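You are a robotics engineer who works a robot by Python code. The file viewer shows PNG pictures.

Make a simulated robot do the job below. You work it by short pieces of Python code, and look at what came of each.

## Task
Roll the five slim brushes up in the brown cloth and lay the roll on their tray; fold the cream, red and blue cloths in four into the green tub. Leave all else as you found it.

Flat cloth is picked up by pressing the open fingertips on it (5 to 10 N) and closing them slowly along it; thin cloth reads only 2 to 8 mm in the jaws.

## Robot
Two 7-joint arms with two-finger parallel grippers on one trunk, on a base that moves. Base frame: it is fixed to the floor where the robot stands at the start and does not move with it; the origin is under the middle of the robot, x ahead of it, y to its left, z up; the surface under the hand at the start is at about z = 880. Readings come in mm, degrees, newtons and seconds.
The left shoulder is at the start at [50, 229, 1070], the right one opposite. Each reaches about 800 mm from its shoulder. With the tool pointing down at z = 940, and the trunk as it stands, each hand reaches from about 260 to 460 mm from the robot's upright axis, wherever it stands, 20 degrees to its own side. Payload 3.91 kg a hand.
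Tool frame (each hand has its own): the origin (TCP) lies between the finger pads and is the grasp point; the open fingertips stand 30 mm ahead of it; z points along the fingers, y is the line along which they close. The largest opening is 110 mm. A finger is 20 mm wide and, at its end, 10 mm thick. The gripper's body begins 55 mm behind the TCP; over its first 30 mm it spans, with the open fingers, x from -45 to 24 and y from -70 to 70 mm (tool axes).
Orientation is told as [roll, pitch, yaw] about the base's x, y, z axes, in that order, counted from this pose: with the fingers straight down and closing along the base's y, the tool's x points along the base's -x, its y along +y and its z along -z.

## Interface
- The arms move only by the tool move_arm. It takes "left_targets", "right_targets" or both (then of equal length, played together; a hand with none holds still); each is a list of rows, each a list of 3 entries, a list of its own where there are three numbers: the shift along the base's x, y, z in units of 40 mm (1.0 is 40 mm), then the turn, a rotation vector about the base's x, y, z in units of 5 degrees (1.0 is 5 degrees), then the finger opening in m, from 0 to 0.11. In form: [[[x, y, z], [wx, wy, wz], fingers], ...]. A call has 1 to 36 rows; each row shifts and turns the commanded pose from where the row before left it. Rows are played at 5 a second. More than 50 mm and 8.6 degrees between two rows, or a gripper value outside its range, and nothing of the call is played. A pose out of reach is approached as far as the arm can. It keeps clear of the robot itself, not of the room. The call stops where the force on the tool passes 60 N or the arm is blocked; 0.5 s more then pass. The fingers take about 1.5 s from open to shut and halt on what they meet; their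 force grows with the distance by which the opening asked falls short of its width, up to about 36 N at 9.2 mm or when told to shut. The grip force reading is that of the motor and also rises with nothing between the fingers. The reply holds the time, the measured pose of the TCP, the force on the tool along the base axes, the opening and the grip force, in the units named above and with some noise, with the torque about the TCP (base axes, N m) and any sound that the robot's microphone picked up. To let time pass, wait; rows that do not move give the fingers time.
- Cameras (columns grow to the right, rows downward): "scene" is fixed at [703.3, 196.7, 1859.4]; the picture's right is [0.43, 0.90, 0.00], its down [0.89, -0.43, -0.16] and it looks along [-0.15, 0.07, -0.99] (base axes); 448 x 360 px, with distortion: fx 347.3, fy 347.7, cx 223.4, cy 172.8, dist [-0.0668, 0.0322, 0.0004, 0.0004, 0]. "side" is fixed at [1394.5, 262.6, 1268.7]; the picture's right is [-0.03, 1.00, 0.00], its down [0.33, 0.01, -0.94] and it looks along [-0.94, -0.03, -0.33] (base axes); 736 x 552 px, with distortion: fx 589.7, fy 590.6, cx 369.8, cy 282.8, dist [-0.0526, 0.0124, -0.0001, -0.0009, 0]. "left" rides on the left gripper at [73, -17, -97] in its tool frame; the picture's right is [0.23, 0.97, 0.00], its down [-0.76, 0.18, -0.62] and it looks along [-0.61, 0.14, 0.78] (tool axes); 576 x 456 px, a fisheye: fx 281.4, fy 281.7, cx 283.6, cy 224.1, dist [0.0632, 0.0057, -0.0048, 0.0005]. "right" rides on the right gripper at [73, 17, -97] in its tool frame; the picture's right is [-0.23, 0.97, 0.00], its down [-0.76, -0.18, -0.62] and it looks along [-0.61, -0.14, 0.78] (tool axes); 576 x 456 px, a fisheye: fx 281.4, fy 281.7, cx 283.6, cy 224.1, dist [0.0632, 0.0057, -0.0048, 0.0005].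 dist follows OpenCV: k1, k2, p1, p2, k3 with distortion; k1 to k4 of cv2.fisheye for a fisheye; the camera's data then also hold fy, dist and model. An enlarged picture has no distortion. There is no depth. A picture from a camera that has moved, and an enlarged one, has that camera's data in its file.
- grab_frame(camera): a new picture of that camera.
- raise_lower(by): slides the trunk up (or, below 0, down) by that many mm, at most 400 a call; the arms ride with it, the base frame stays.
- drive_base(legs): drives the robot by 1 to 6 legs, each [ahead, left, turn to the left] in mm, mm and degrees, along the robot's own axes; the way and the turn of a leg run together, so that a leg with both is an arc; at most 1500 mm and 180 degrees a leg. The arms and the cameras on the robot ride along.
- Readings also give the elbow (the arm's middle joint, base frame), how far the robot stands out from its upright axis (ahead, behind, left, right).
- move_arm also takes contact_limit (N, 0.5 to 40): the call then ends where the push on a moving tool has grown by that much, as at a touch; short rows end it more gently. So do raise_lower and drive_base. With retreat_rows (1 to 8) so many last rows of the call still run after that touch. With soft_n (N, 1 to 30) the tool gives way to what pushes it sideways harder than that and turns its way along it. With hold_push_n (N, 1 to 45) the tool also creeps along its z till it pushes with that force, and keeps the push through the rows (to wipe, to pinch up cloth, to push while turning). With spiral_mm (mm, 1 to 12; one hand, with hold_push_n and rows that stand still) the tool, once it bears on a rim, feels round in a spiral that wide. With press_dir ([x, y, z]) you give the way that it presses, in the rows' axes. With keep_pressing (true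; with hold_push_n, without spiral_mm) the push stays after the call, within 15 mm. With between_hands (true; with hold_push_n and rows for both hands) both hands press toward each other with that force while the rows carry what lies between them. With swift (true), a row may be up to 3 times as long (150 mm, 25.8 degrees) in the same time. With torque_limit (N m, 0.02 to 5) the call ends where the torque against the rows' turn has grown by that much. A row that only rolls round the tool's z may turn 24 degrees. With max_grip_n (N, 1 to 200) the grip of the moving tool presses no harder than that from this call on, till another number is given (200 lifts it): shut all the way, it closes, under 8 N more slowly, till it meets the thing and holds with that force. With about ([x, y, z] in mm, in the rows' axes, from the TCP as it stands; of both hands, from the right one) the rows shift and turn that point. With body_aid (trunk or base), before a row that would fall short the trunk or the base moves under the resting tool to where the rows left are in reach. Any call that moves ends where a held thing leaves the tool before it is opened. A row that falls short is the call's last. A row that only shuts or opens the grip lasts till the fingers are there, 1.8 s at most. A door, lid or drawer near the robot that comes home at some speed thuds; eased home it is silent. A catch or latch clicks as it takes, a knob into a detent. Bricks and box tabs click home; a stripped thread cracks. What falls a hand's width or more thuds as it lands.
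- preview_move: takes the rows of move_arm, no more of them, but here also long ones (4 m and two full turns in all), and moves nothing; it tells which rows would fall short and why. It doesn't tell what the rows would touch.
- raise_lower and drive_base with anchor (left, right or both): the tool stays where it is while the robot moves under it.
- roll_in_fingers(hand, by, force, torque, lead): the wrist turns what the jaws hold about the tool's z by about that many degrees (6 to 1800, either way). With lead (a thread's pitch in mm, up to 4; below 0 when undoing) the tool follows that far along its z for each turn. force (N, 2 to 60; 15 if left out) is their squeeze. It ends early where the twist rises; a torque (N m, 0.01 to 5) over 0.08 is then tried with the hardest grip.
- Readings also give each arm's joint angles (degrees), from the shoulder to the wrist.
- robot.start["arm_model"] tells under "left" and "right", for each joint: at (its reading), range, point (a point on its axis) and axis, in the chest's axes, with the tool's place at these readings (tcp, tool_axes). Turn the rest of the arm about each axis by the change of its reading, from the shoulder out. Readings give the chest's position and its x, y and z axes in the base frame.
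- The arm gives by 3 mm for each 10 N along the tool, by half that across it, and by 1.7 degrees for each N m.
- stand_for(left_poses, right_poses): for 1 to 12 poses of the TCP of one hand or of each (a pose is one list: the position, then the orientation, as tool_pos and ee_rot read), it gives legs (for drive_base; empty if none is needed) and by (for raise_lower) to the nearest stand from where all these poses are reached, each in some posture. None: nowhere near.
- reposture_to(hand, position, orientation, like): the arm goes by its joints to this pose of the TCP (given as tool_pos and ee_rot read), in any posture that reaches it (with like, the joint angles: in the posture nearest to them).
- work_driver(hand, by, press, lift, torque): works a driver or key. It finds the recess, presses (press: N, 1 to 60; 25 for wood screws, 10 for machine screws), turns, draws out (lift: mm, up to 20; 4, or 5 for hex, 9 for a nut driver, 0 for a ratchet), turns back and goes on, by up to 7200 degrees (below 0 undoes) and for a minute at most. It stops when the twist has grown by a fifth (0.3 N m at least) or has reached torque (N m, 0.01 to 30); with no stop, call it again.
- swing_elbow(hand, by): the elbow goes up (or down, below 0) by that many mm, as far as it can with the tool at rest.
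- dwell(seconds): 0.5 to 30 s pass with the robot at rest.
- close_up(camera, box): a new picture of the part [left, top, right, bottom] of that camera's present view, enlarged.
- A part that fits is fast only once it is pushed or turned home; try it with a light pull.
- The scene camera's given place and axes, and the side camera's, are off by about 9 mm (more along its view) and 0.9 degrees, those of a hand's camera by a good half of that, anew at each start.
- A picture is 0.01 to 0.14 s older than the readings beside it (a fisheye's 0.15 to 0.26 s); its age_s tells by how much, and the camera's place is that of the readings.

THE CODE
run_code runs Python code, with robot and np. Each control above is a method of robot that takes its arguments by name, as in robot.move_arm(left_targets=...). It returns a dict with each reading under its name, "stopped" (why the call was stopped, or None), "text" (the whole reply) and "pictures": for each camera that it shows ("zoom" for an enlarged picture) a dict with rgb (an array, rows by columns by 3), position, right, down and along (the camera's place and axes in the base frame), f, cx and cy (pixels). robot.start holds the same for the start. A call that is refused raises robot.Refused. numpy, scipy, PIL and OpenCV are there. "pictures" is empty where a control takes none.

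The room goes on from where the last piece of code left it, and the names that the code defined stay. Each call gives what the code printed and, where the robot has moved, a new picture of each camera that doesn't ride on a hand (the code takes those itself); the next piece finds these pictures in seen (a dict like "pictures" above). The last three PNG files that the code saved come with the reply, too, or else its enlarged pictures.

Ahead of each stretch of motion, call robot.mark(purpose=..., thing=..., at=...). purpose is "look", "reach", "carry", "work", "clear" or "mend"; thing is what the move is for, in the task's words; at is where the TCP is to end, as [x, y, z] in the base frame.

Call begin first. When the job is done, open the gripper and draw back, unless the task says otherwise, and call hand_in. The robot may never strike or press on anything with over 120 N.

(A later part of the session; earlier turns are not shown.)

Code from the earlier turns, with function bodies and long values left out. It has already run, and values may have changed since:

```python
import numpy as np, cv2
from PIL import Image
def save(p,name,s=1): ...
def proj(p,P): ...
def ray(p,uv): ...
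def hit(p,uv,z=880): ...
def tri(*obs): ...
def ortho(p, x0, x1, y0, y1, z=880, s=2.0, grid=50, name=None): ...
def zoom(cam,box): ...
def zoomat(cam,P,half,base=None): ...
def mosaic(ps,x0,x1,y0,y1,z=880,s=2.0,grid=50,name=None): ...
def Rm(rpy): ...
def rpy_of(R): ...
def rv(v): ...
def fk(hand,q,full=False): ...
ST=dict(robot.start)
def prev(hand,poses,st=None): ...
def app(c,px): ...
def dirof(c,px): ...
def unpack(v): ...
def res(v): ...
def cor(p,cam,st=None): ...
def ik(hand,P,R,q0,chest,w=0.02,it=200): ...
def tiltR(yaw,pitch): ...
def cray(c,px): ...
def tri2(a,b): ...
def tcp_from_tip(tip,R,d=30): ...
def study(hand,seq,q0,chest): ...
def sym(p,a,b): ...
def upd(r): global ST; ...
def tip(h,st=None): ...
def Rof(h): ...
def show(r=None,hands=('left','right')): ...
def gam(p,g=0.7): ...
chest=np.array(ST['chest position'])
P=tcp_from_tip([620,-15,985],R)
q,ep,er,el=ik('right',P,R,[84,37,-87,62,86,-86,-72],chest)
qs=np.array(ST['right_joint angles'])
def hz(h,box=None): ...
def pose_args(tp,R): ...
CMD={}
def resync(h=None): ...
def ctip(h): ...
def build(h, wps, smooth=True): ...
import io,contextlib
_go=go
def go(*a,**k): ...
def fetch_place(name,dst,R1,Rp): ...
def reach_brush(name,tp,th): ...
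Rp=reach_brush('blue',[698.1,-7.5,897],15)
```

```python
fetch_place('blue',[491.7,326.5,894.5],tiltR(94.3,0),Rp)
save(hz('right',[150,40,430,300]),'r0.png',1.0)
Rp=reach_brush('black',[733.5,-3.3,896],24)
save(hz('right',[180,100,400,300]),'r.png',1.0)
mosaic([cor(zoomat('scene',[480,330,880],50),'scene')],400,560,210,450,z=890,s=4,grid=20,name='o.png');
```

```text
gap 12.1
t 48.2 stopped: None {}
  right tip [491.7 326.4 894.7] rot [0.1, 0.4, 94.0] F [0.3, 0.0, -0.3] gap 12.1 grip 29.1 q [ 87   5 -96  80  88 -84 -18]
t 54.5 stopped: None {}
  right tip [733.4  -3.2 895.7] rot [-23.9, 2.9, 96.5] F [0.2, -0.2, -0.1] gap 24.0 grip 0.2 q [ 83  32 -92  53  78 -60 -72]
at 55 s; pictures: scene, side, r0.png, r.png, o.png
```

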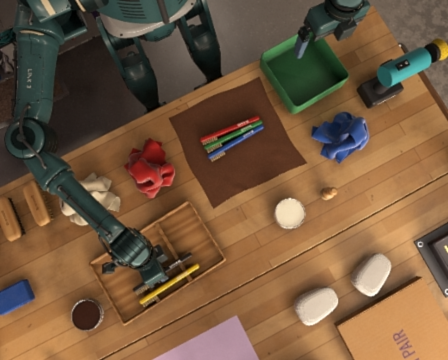

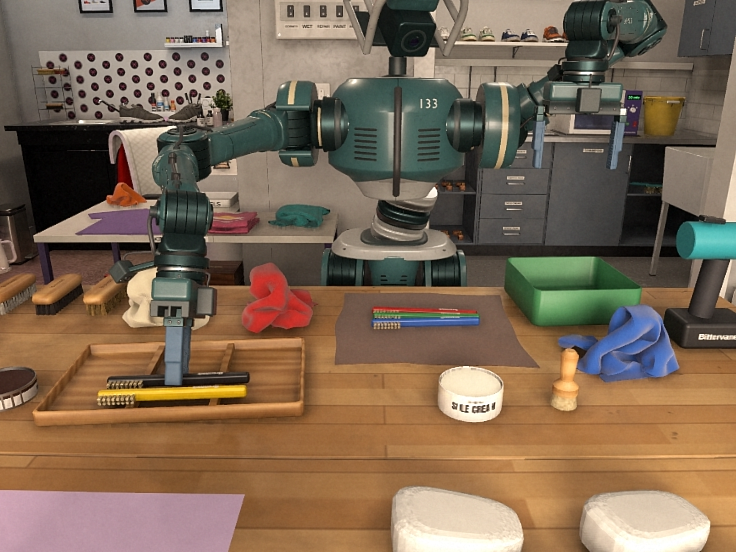

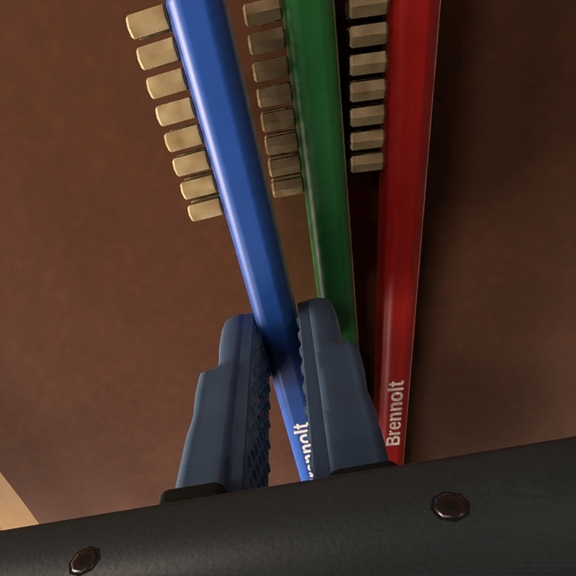

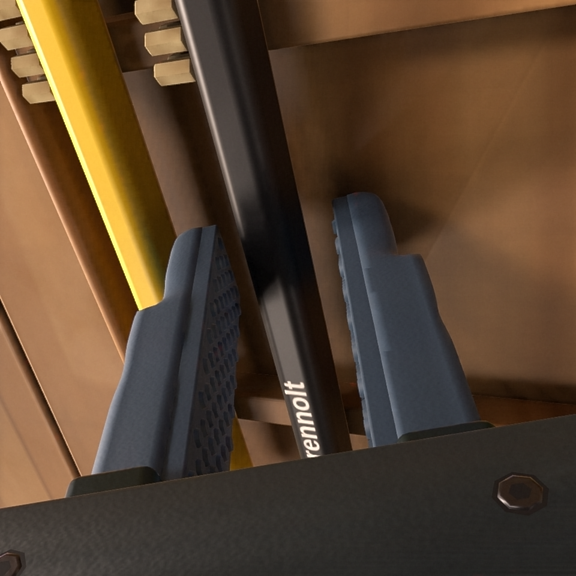

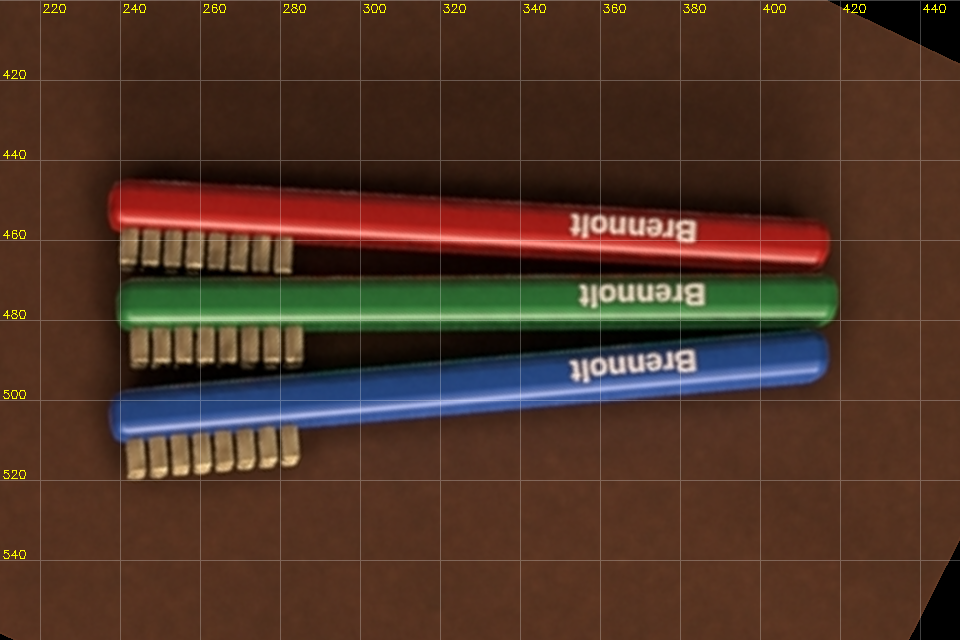

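```python
fetch_place('black',[461.8,327,895],tiltR(88.8,0),Rp)
save(hz('right',[150,40,430,300]),'r0.png',1.0)
Rp=reach_brush('yellow',[769.3,1.2,895.5],32)
save(hz('right',[180,100,400,300]),'r.png',1.0)
mosaic([cor(zoomat('scene',[480,330,880],50),'scene')],400,560,210,450,z=895,s=4,grid=20,name='o.png');
```

```text
gap 16.0
t 60.7 stopped: stopped in row 2 (right hand): the force on the tool changed by as much as was asked; the commanded pose now lies on the row's line, as far along as the tool got {}
  right tip [461.6 327.1 898.9] rot [-0.2, 0.1, 89.1] F [0.3, -0.1, -0.5] gap 11.9 grip 29.1 q [ 88   6 -96  88  88 -84  -7]
t 66.9 stopped: None {}
  right tip [769.4   2.2 895.3] rot [-31.7, 3.5, 95.7] F [0.2, -0.4, -0.3] gap 24.0 grip 0.1 q [ 82  28 -93  48  76 -51 -71]
at 67 s; pictures: scene, side, r0.png, r.png, o.png
```

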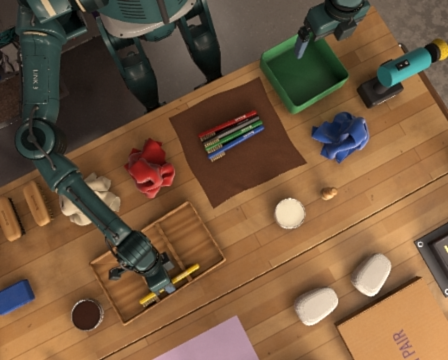

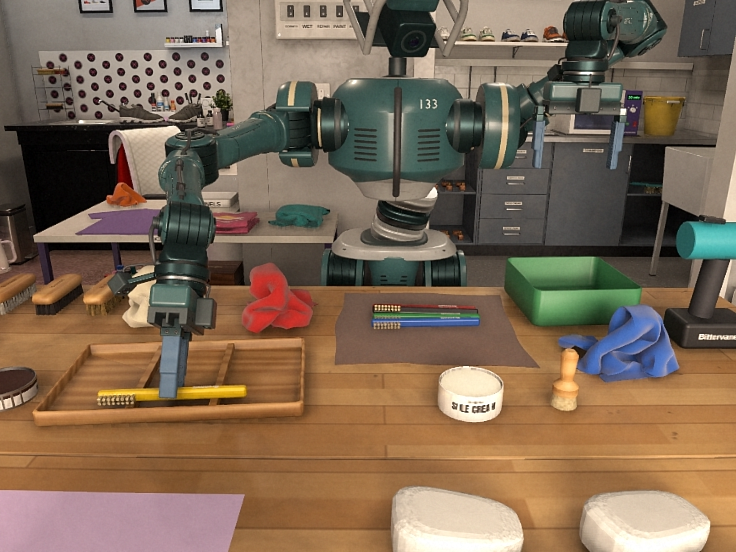

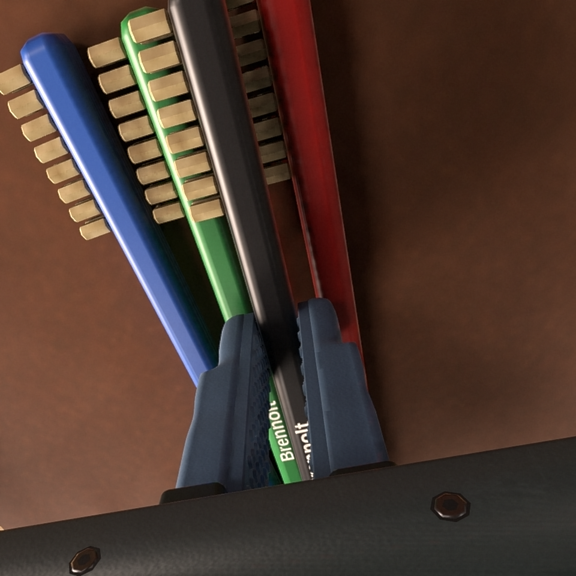

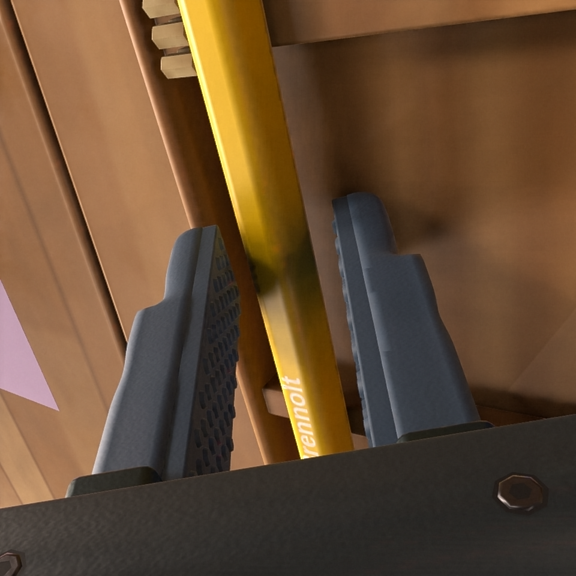

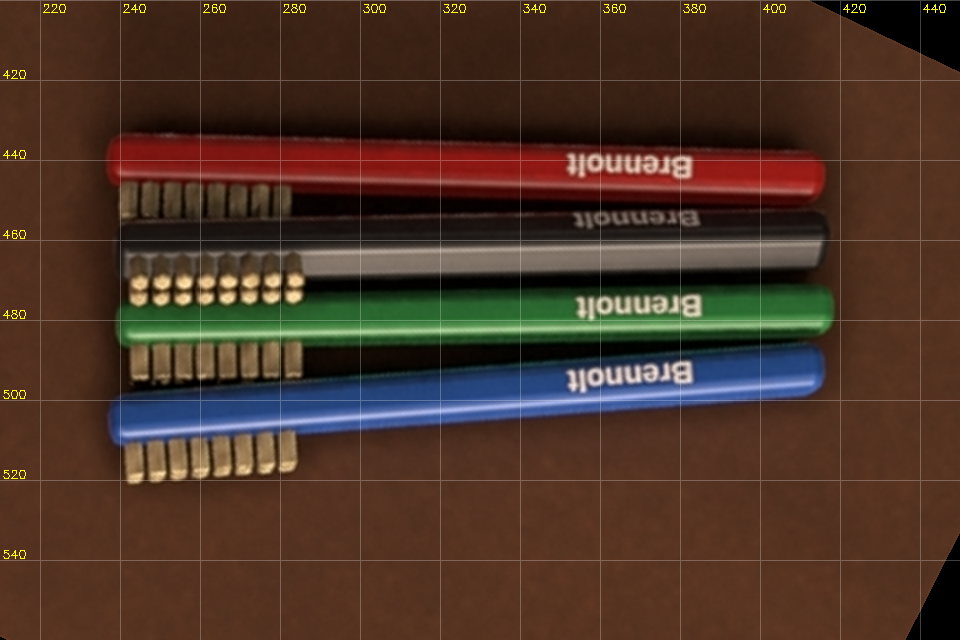

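```python
fetch_place('yellow',[470,326,896],tiltR(90,0),Rp)
save(hz('right',[150,40,430,300]),'r0.png',1.0)
save(zoomat('side',[470,327,895],75),'z1.png')
```

```text
gap 16.8
t 73.0 stopped: stopped in row 2 (right hand): the force on the tool changed by as much as was asked; the commanded pose now lies on the row's line, as far along as the tool got {}
  right tip [470.5 326.1 905.1] rot [-0.1, -0.1, 90.1] F [0.3, 0.3, -0.8] gap 16.5 grip 35.6 q [ 87   6 -94  86  88 -85 -10]
at 73 s; pictures: scene, side, r0.png, z1.png
```

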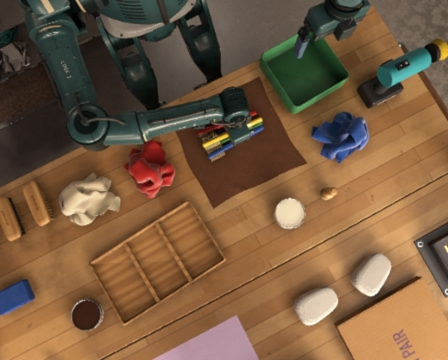

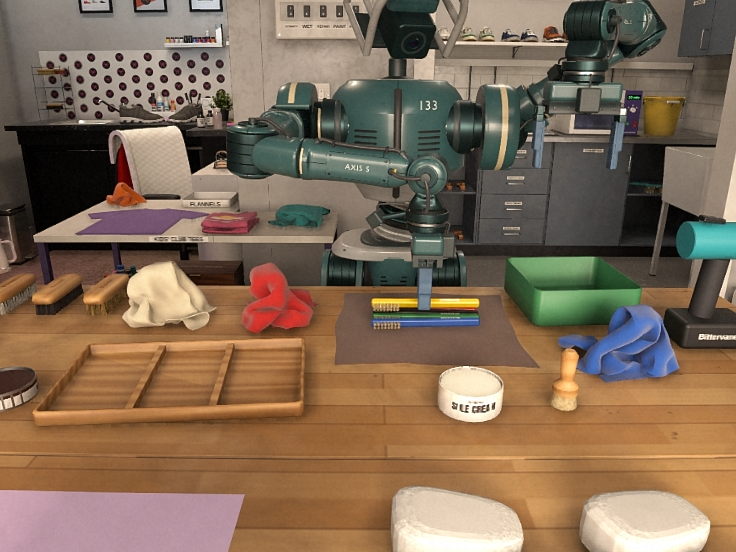

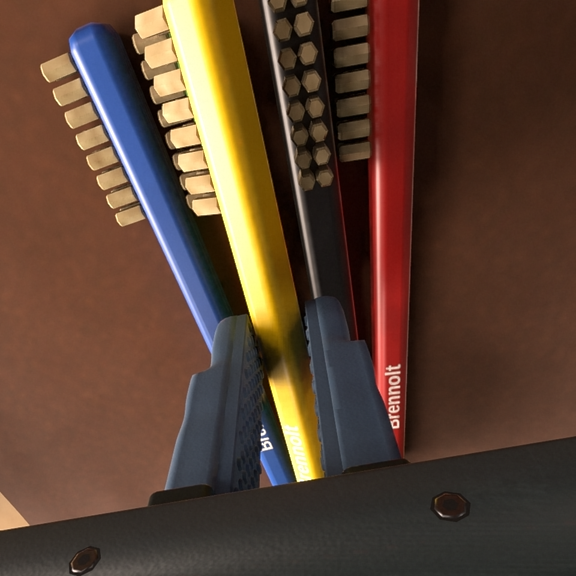

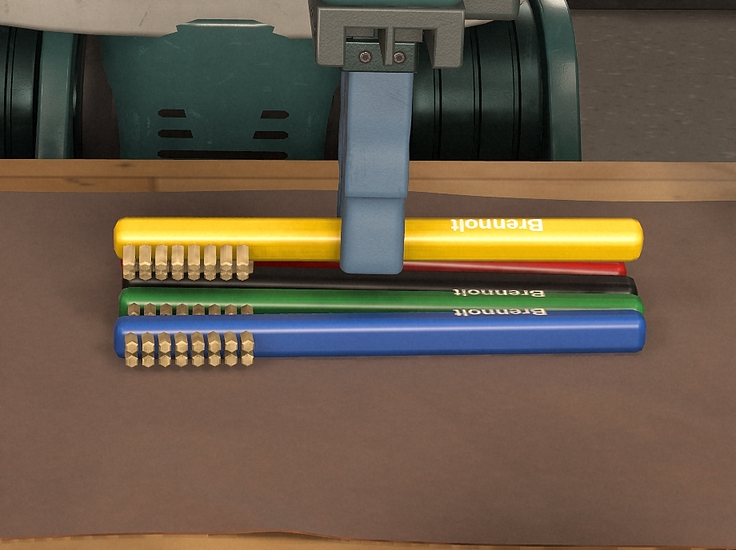

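```python
resync('right'); CMD['right'][2]=4
go(right=[([471,326,899],None,4,2)],contact_limit=2.5)
resync('right'); CMD['right'][2]=16; p=ctip('right')
robot.mark(purpose='reach',thing='brown cloth, near right corner',at=[358,204,910])
Rz0=Rm([0,0,0])
go(right=[(None,None,26,2),(p+[-3,-3,35],None,30,2),([385,235,965],Rm([0,0,25]),36,9),([358,204,935],Rz0,36,4)])
chest=np.array(ST['chest position'])
P=tcp_from_tip([365,455,1020],Rz0)
q,ep,er,el=ik('left',P,Rz0,[90,44,-98,125,85,-88,70],chest); print(q,ep,el)
qs=np.array(ST['left_joint angles'])
for a in np.linspace(0,1,9):
    p,T,pts,ax=fk('left',qs*(1-a)+q*a,True); print(np.round(p+chest+30*T[:,2]),np.round(pts[3]+chest))
mosaic([cor(zoomat('scene',[480,330,880],50),'scene')],400,560,210,450,z=895,s=4,grid=20,name='o.png');
save(zoomat('side',[470,327,895],75),'z1.png')
```

```text
t 73.7 stopped: None {}
  right tip [470.6 325.9 899.2] rot [-0.2, 0.0, 90.1] F [0.2, -0.2, -0.1] gap 16.3 grip 36.3 q [ 87   6 -95  86  87 -85 -10]
Traceback (most recent call last):
  File "code24", line 7, in <module>
    go(right=[(None,None,26,2),(p+[-3,-3,35],None,30,2),([385,235,965],Rm([0,0,25]),36,9),([358,204,935],Rz0,36,4)])
    ~~^^^^^^^^^^^^^^^^^^^^^^^^^^^^^^^^^^^^^^^^^^^^^^^^^^^^^^^^^^^^^^^^^^^^^^^^^^^^^^^^^^^^^^^^^^^^^^^^^^^^^^^^^^^^^^
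  File "code18", line 7, in go
    with contextlib.redirect_stdout(b): r=_go(*a,**k)
                                          ~~~^^^^^^^^
  File "code16", line 49, in go
    r=upd(robot.move_arm(**args,**kw)); LOG.append(r['text'])
          ~~~~~~~~~~~~~~^^^^^^^^^^^^^
Refused: row 9 steps farther than a row can; nothing moved
at 74 s; pictures: scene, side
```

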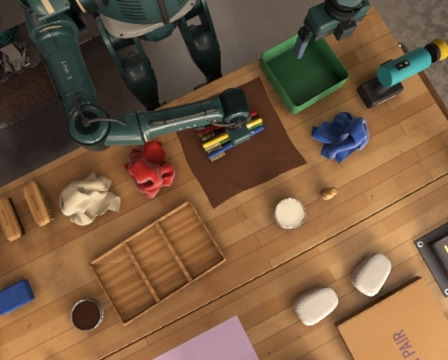

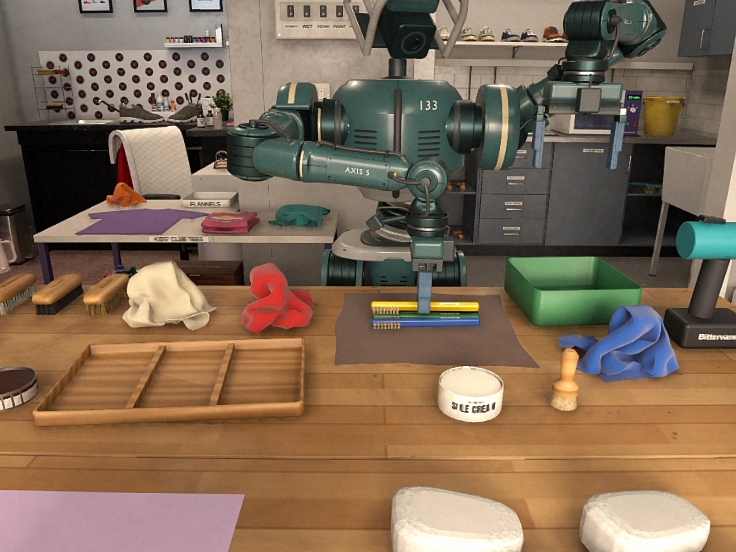

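```python
def retime(W,smooth=True,mm=44,dg=8.3):
    W={h:[list(x) for x in w] for h,w in W.items()}
    same=len(W)==2 and [x[3] for x in W['left']]==[x[3] for x in W['right']]
    for _ in range(80):
        bad=None
        for h,w in W.items():
            rows,_p=build(h,w,smooth)
            sc=[max(np.linalg.norm(r[0])*40/mm,np.linalg.norm(r[1])*5/dg) for r in rows]
            i=int(np.argmax(sc))
            if sc[i]>1 and (bad is None or sc[i]>bad[0]): bad=(sc[i],h,int(np.searchsorted(np.cumsum([x[3] for x in w]),i+1)))
        if bad is None: break
        for h in (W if same else [bad[1]]): W[h][bad[2]][3]+=1
    return W
_go2=go
def go(left=None,right=None,**k):
    W=retime({h:w for h,w in (('left',left),('right',right)) if w},k.get('smooth',True))
    return _go2(**W,**k)
go(right=[(None,None,26,2),(p+[-3,-3,35],None,30,2),([385,235,965],Rm([0,0,25]),36,9),([358,204,935],Rz0,36,4)])
chest=np.array(ST['chest position'])
P=tcp_from_tip([365,455,1020],Rz0)
q,ep,er,el=ik('left',P,Rz0,[90,44,-98,125,85,-88,70],chest); print(q,ep,el)
qs=np.array(ST['left_joint angles'])
for a in np.linspace(0,1,9):
    p,T,pts,ax=fk('left',qs*(1-a)+q*a,True); print(np.round(p+chest+30*T[:,2]),np.round(pts[3]+chest))
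mosaic([cor(zoomat('scene',[480,330,880],50),'scene')],400,560,210,450,z=895,s=4,grid=20,name='o.png');
save(zoomat('side',[470,327,895],75),'z1.png')
mosaic([hz('right',[120,40,440,300])],320,480,130,330,z=880,s=4,grid=20,name='o2.png');
```

```text
t 78.4 stopped: None {}
  right tip [358.7 204.2 934.4] rot [0.2, 0.1, 0.1] F [0.3, 0.1, -0.4] gap 36.4 grip 0.0 q [ 91  32 -94 126  89 -87  94]
[109.5  53.  -95.2 130.6 105.7 -90.3  77.1] 0.0015389770188717873 [ 279.5  743.1 1232.9]
[ 432.  562. 1135.] [ 182.  731. 1361.]
[ 407.  629. 1132.] [ 122.  767. 1334.]
[ 385.  659. 1107.] [  85.  795. 1286.]
[ 375.  650. 1073.] [  77.  812. 1230.]
[ 377.  610. 1045.] [  99.  818. 1181.]
[ 381.  555. 1030.] [ 142.  813. 1152.]
[ 378.  501. 1025.] [ 197.  798. 1151.]
[ 371.  464. 1022.] [ 247.  774. 1180.]
[ 365.  455. 1020.] [ 280.  743. 1233.]
at 78 s; pictures: scene, side, o.png, z1.png, o2.png
```

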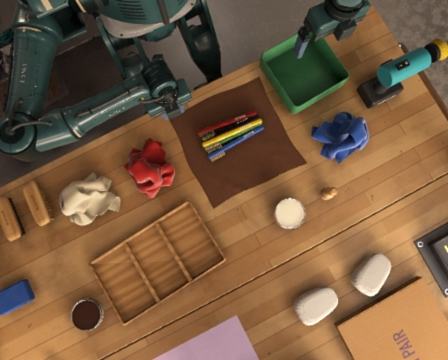

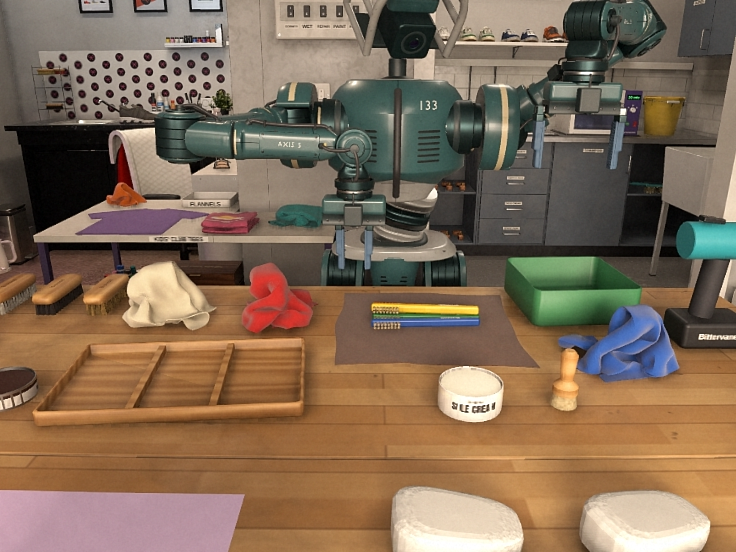

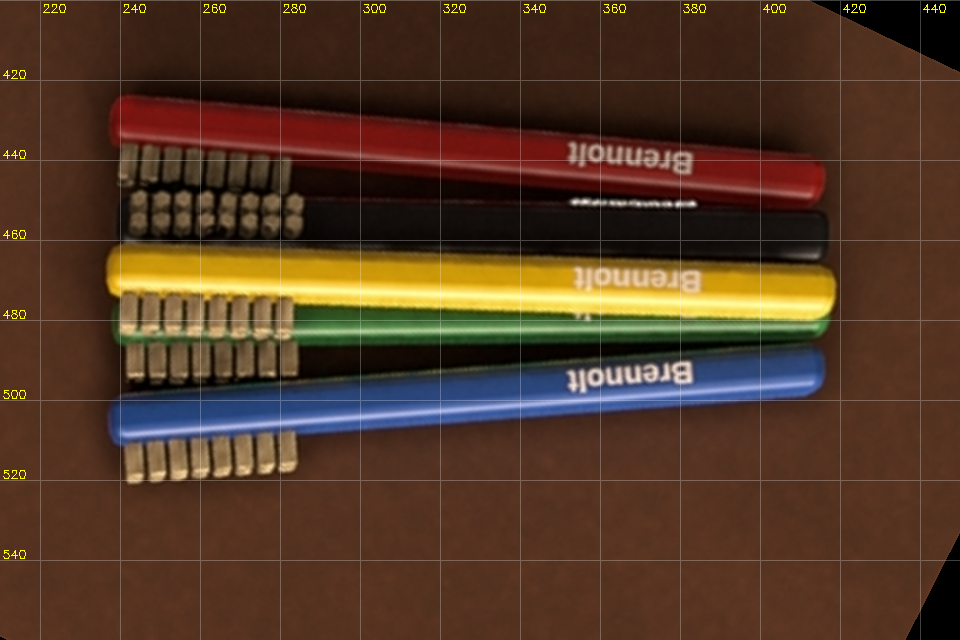

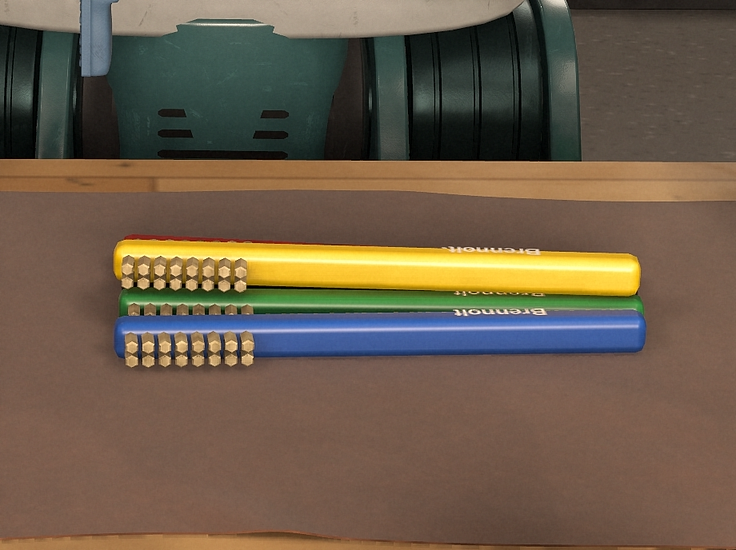

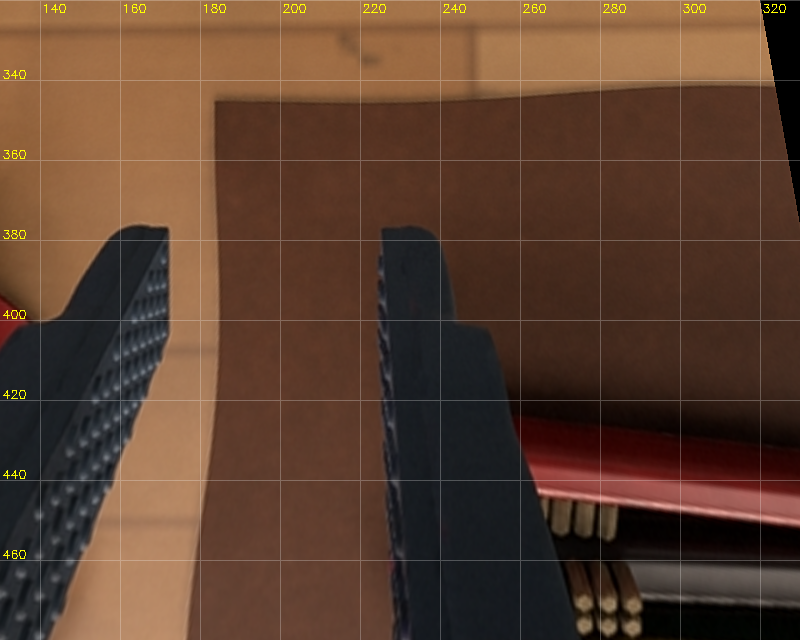

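```python
robot.mark(purpose='reach',thing='brown cloth, near left corner',at=[357,454,910])
r=upd(robot.reposture_to(hand='left',like=[100,52,-95,130,98,-88,77],**pose_args([360,452,1005],Rz0))); resync(); show(r)
go(left=[([357,454,935],Rz0,36,7)])
mosaic([hz('left',[130,40,450,300])],320,480,340,540,z=879,s=4,grid=20,name='o2.png');
```

```text
t 83.0 stopped: None {}
  left tip [ 360.1  451.8 1005.1] rot [-0.1, 0.2, -0.2] F [-0.6, 0.2, 0.7] gap 110.0 grip 0.1 q [101  53 -89 132 102 -93  79]
  right tip [358.5 204.6 934.1] rot [0.2, 0.2, 0.3] F [0.0, -0.1, -0.4] gap 36.4 grip 0.0 q [ 91  32 -94 126  89 -87  94]
t 84.8 stopped: None {}
  left tip [356.8 453.9 934.6] rot [-0.1, -0.2, 0.2] F [-0.5, 0.1, 0.3] gap 36.0 grip 0.1 q [ 94  54 -97 134  89 -86  81]
at 85 s; pictures: scene, side, o2.png
```

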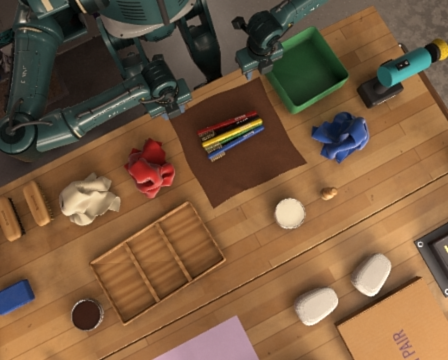

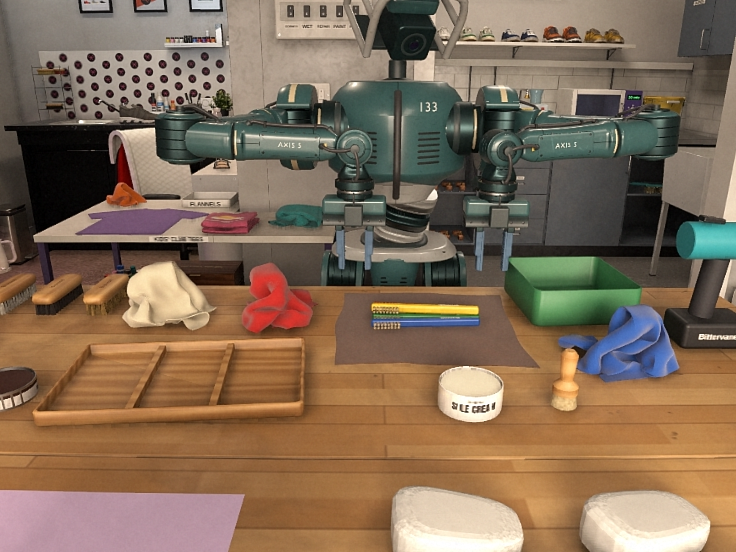

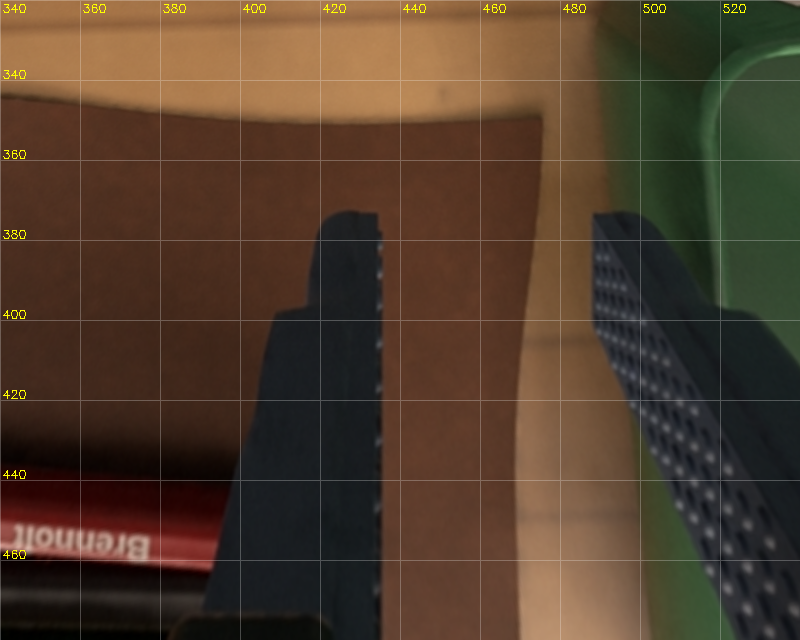

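```python
resync(); CMD['left'][2]=36; CMD['right'][2]=36
go(left=[([358.5,452.5,886],Rz0,36,4)],right=[([356.5,206,884],Rz0,36,4)],quiet=True)
r=go(left=[(None,None,36,5)],right=[(None,None,36,5)],hold_push_n=7,check=False)
def both(name='hh.png',box=(170,90,410,290),s=1.2):
    a=hz('right',box); b=hz('left',box)
    im=Image.fromarray(np.hstack([gam(a,0.8),gam(b,0.8)])); im.resize((int(im.width*s),int(im.height*s)),Image.LANCZOS).save(name); return a,b
both();
```

```text
t 87.1 stopped: None {}
  left tip [358.9 452.8 881.9] rot [0.0, -0.3, 0.2] F [-0.8, 1.4, 8.1] gap 36.0 grip 0.0 q [  87   52 -102  132   79  -81   81]
  right tip [356.2 206.1 880.7] rot [0.3, 0.0, -0.2] F [0.3, -1.8, 8.3] gap 36.4 grip 0.0 q [  86   31 -100  125   80  -82   95]
at 87 s; pictures: scene, side, hh.png
```

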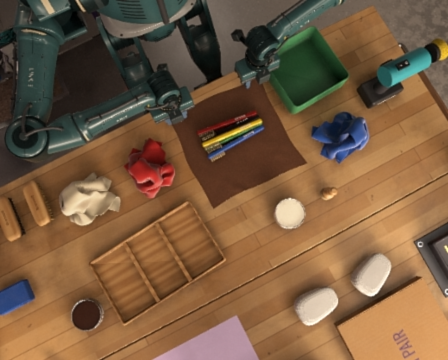

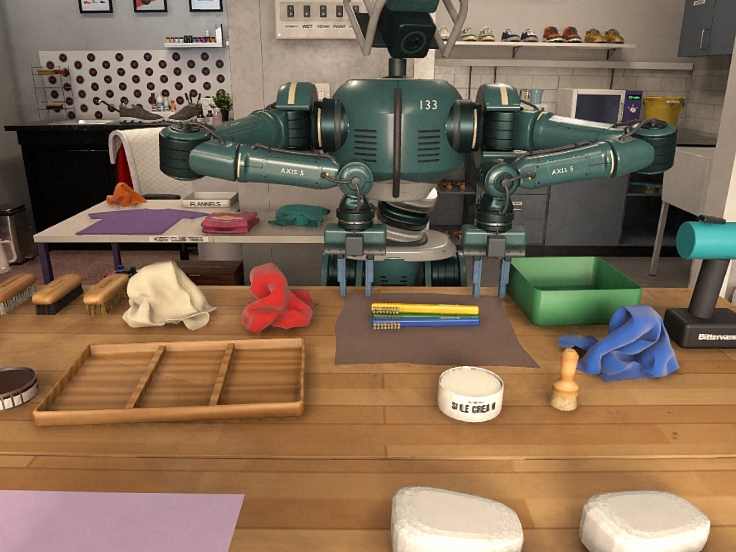

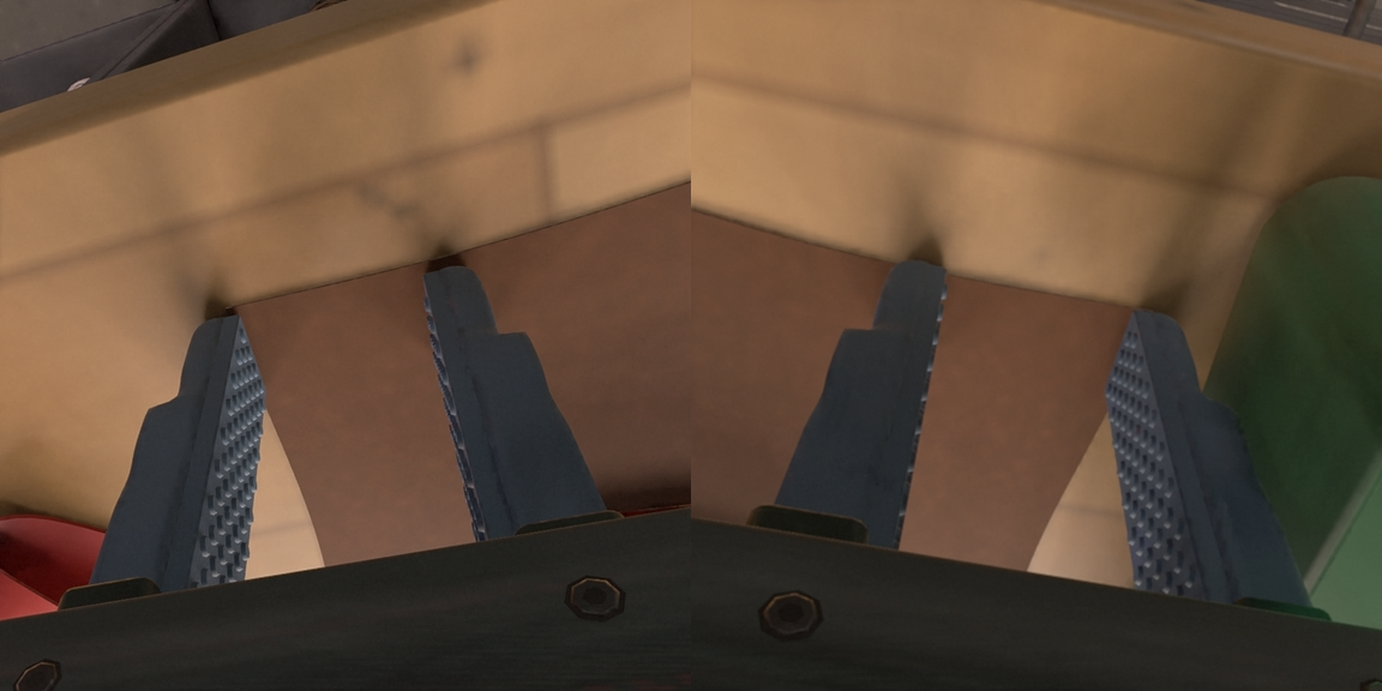

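```python
robot.mark(purpose='work',thing='brown cloth, pinch the near corners',at=[356,223,911])
CMD['left'][2]=36; CMD['right'][2]=36
r=go(left=[(ctip('left')+[0,-17,0],None,0,10),(None,None,0,2)],right=[(ctip('right')+[0,17,0],None,0,10),(None,None,0,2)],hold_push_n=7,check=False,smooth=False)
both();
save(zoomat('side',[400,327,895],110),'z1.png',1.5)
```

```text
t 89.9 stopped: None {}
  left tip [359.  435.6 882. ] rot [0.4, -0.1, -0.1] F [-0.2, 2.3, 7.6] gap 1.9 grip 13.2 q [  87   48 -101  131   79  -82   84]
  right tip [356.6 222.4 880.6] rot [-0.2, 0.0, -0.3] F [0.2, -1.4, 6.9] gap 0.0 grip 7.8 q [ 85  27 -99 123  80 -83  97]
at 90 s; pictures: scene, side, hh.png, z1.png
```

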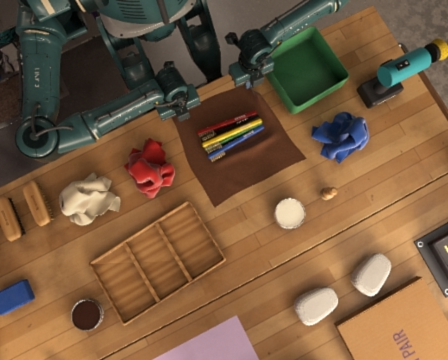

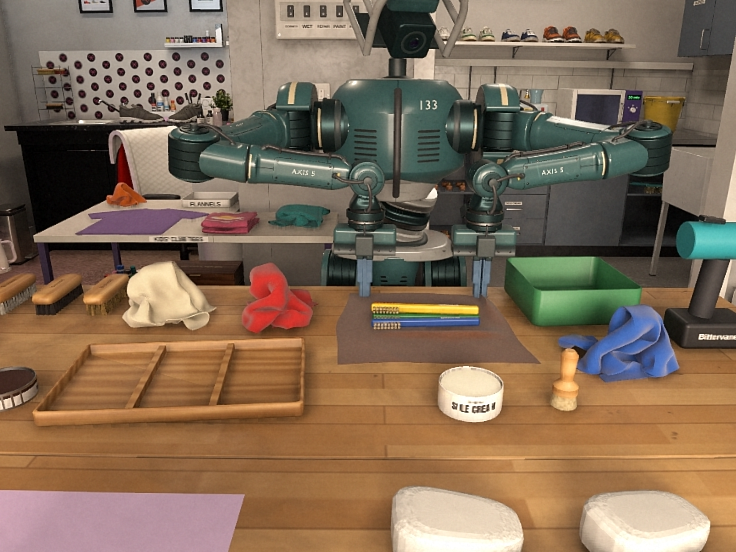

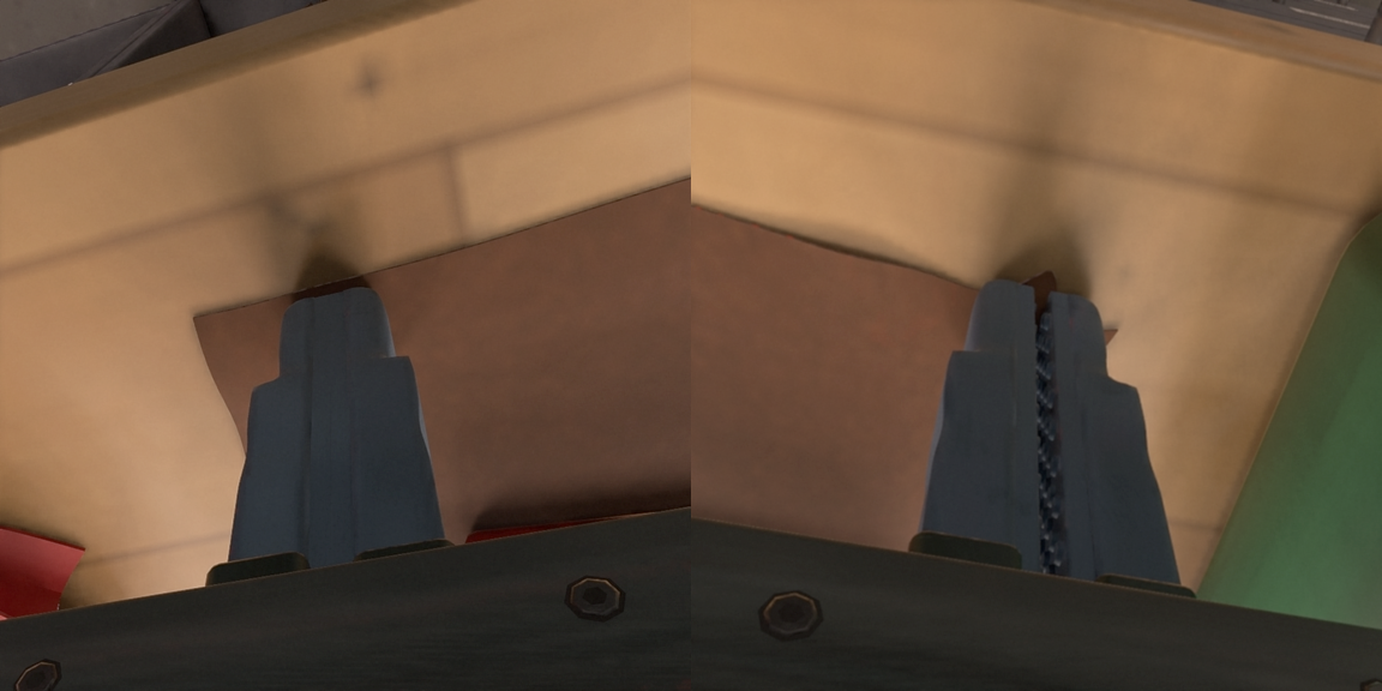

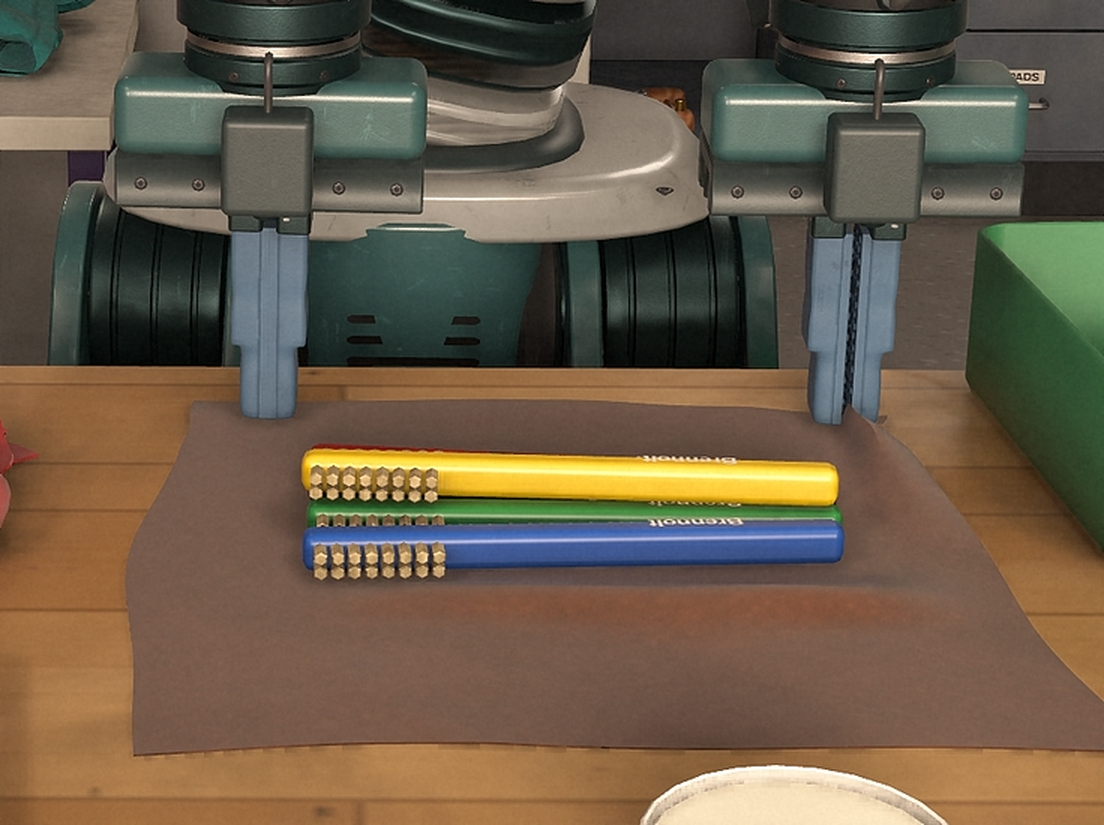

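```python
a=mosaic([hz('right',[120,40,440,300])],320,440,150,300,z=880.5,s=5,grid=10)
b=mosaic([hz('left',[130,40,450,300])],320,440,370,520,z=882,s=5,grid=10)
Image.fromarray(np.hstack([a,b])).save('o2.png')
def top(name='o.png',x0=300,x1=700,y0=100,y1=540,z=881,s=2.5,grid=20,half=62):
    xs=np.linspace(x0,x1,max(1,int(np.ceil((x1-x0)/230)))*2+1)[1::2]; ys=np.linspace(y0,y1,max(1,int(np.ceil((y1-y0)/230)))*2+1)[1::2]
    ps=[cor(zoomat('scene',[x,y,z],half),'scene') for x in xs for y in ys]
    return mosaic(ps,x0,x1,y0,y1,z=z,s=s,grid=grid,name=name)
top();
```

```text
at 90 s; pictures: o2.png, o.png
```

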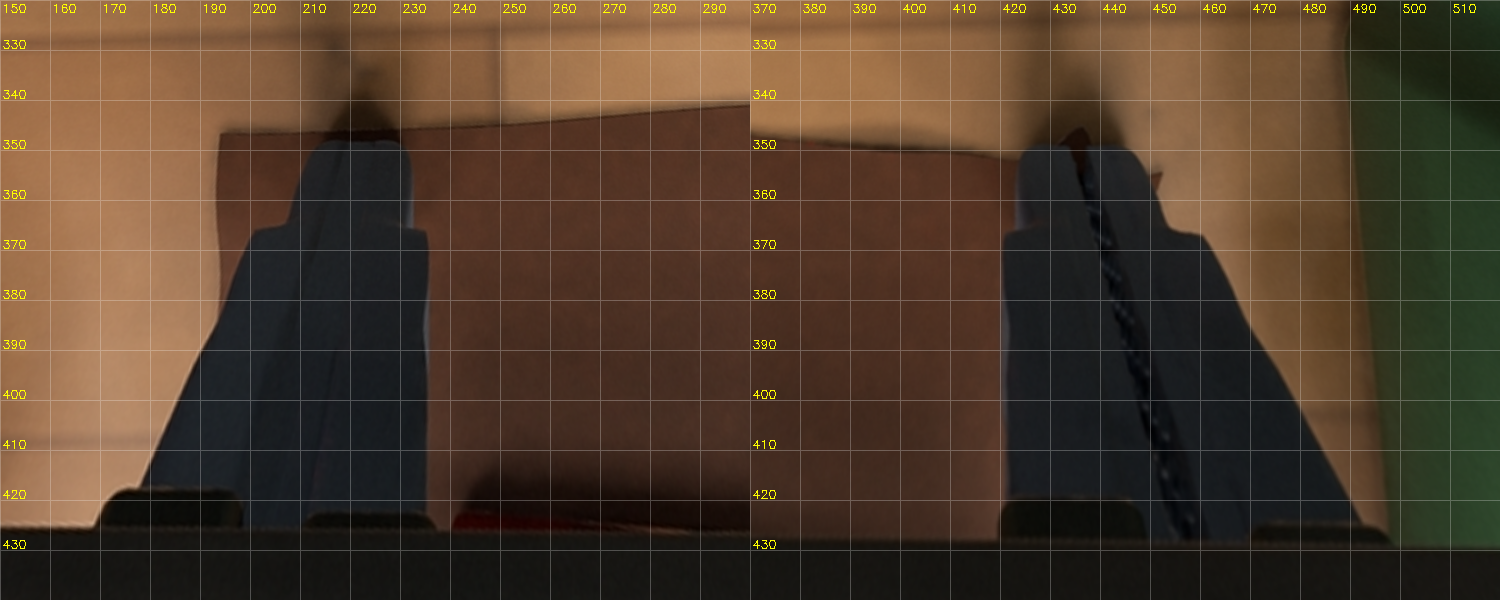

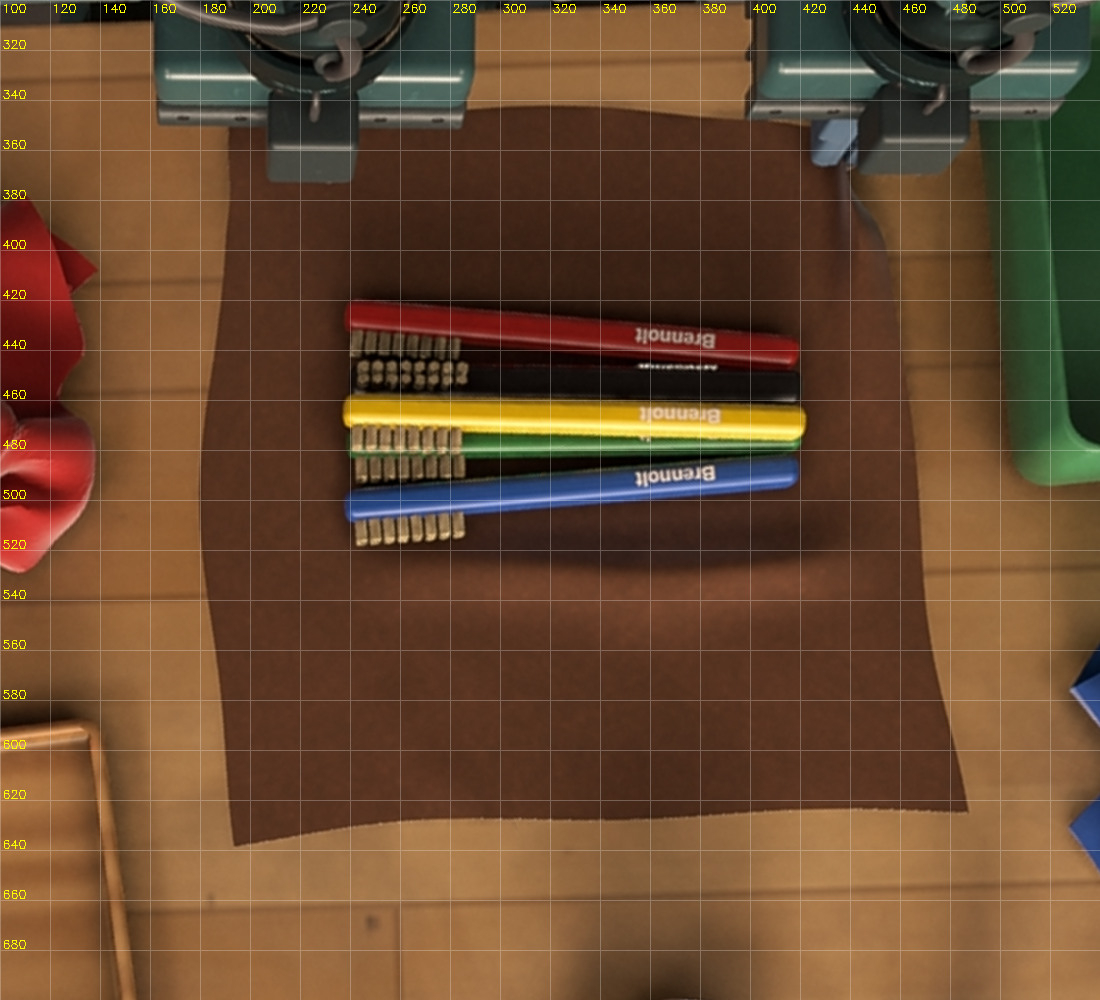

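```python
robot.mark(purpose='mend',thing='brown cloth, near right corner',at=[357,245,911])
resync('right'); CMD['right'][2]=0
go(right=[([357,223,888],Rz0,6,2),([357,226,888],Rz0,48,3),([357,226,883],Rz0,48,1)],quiet=True,check=False)
go(right=[(None,None,48,4)],hold_push_n=9,check=False)
CMD['right'][2]=48
go(right=[(ctip('right')+[0,18,0],None,0,14),(None,None,0,2)],hold_push_n=9,check=False,smooth=False)
both(); show()
save(zoomat('side',[400,327,895],110),'z1.png',1.5)
```

```text
t 92.6 stopped: None {}
  right tip [356.2 226.3 880.7] rot [0.3, -0.2, 0.2] F [-2.0, -1.0, 9.6] gap 47.8 grip 0.0 q [ 85  27 -99 123  80 -83  97]
t 96.0 stopped: None {}
  right tip [356.7 244.2 880.7] rot [0.2, -0.1, 0.1] F [-0.3, -2.4, 9.4] gap 2.0 grip 16.6 q [ 85  23 -98 120  80 -83  98]
  left tip [359.  435.4 882. ] rot [0.4, -0.1, -0.1] F [-0.2, 1.6, 7.1] gap 1.9 grip 13.7 q [  87   48 -101  131   79  -82   84]
  right tip [356.7 244.2 880.7] rot [0.2, -0.1, 0.1] F [-0.3, -2.4, 9.4] gap 2.0 grip 16.6 q [ 85  23 -98 120  80 -83  98]
at 96 s; pictures: scene, side, hh.png, z1.png
```

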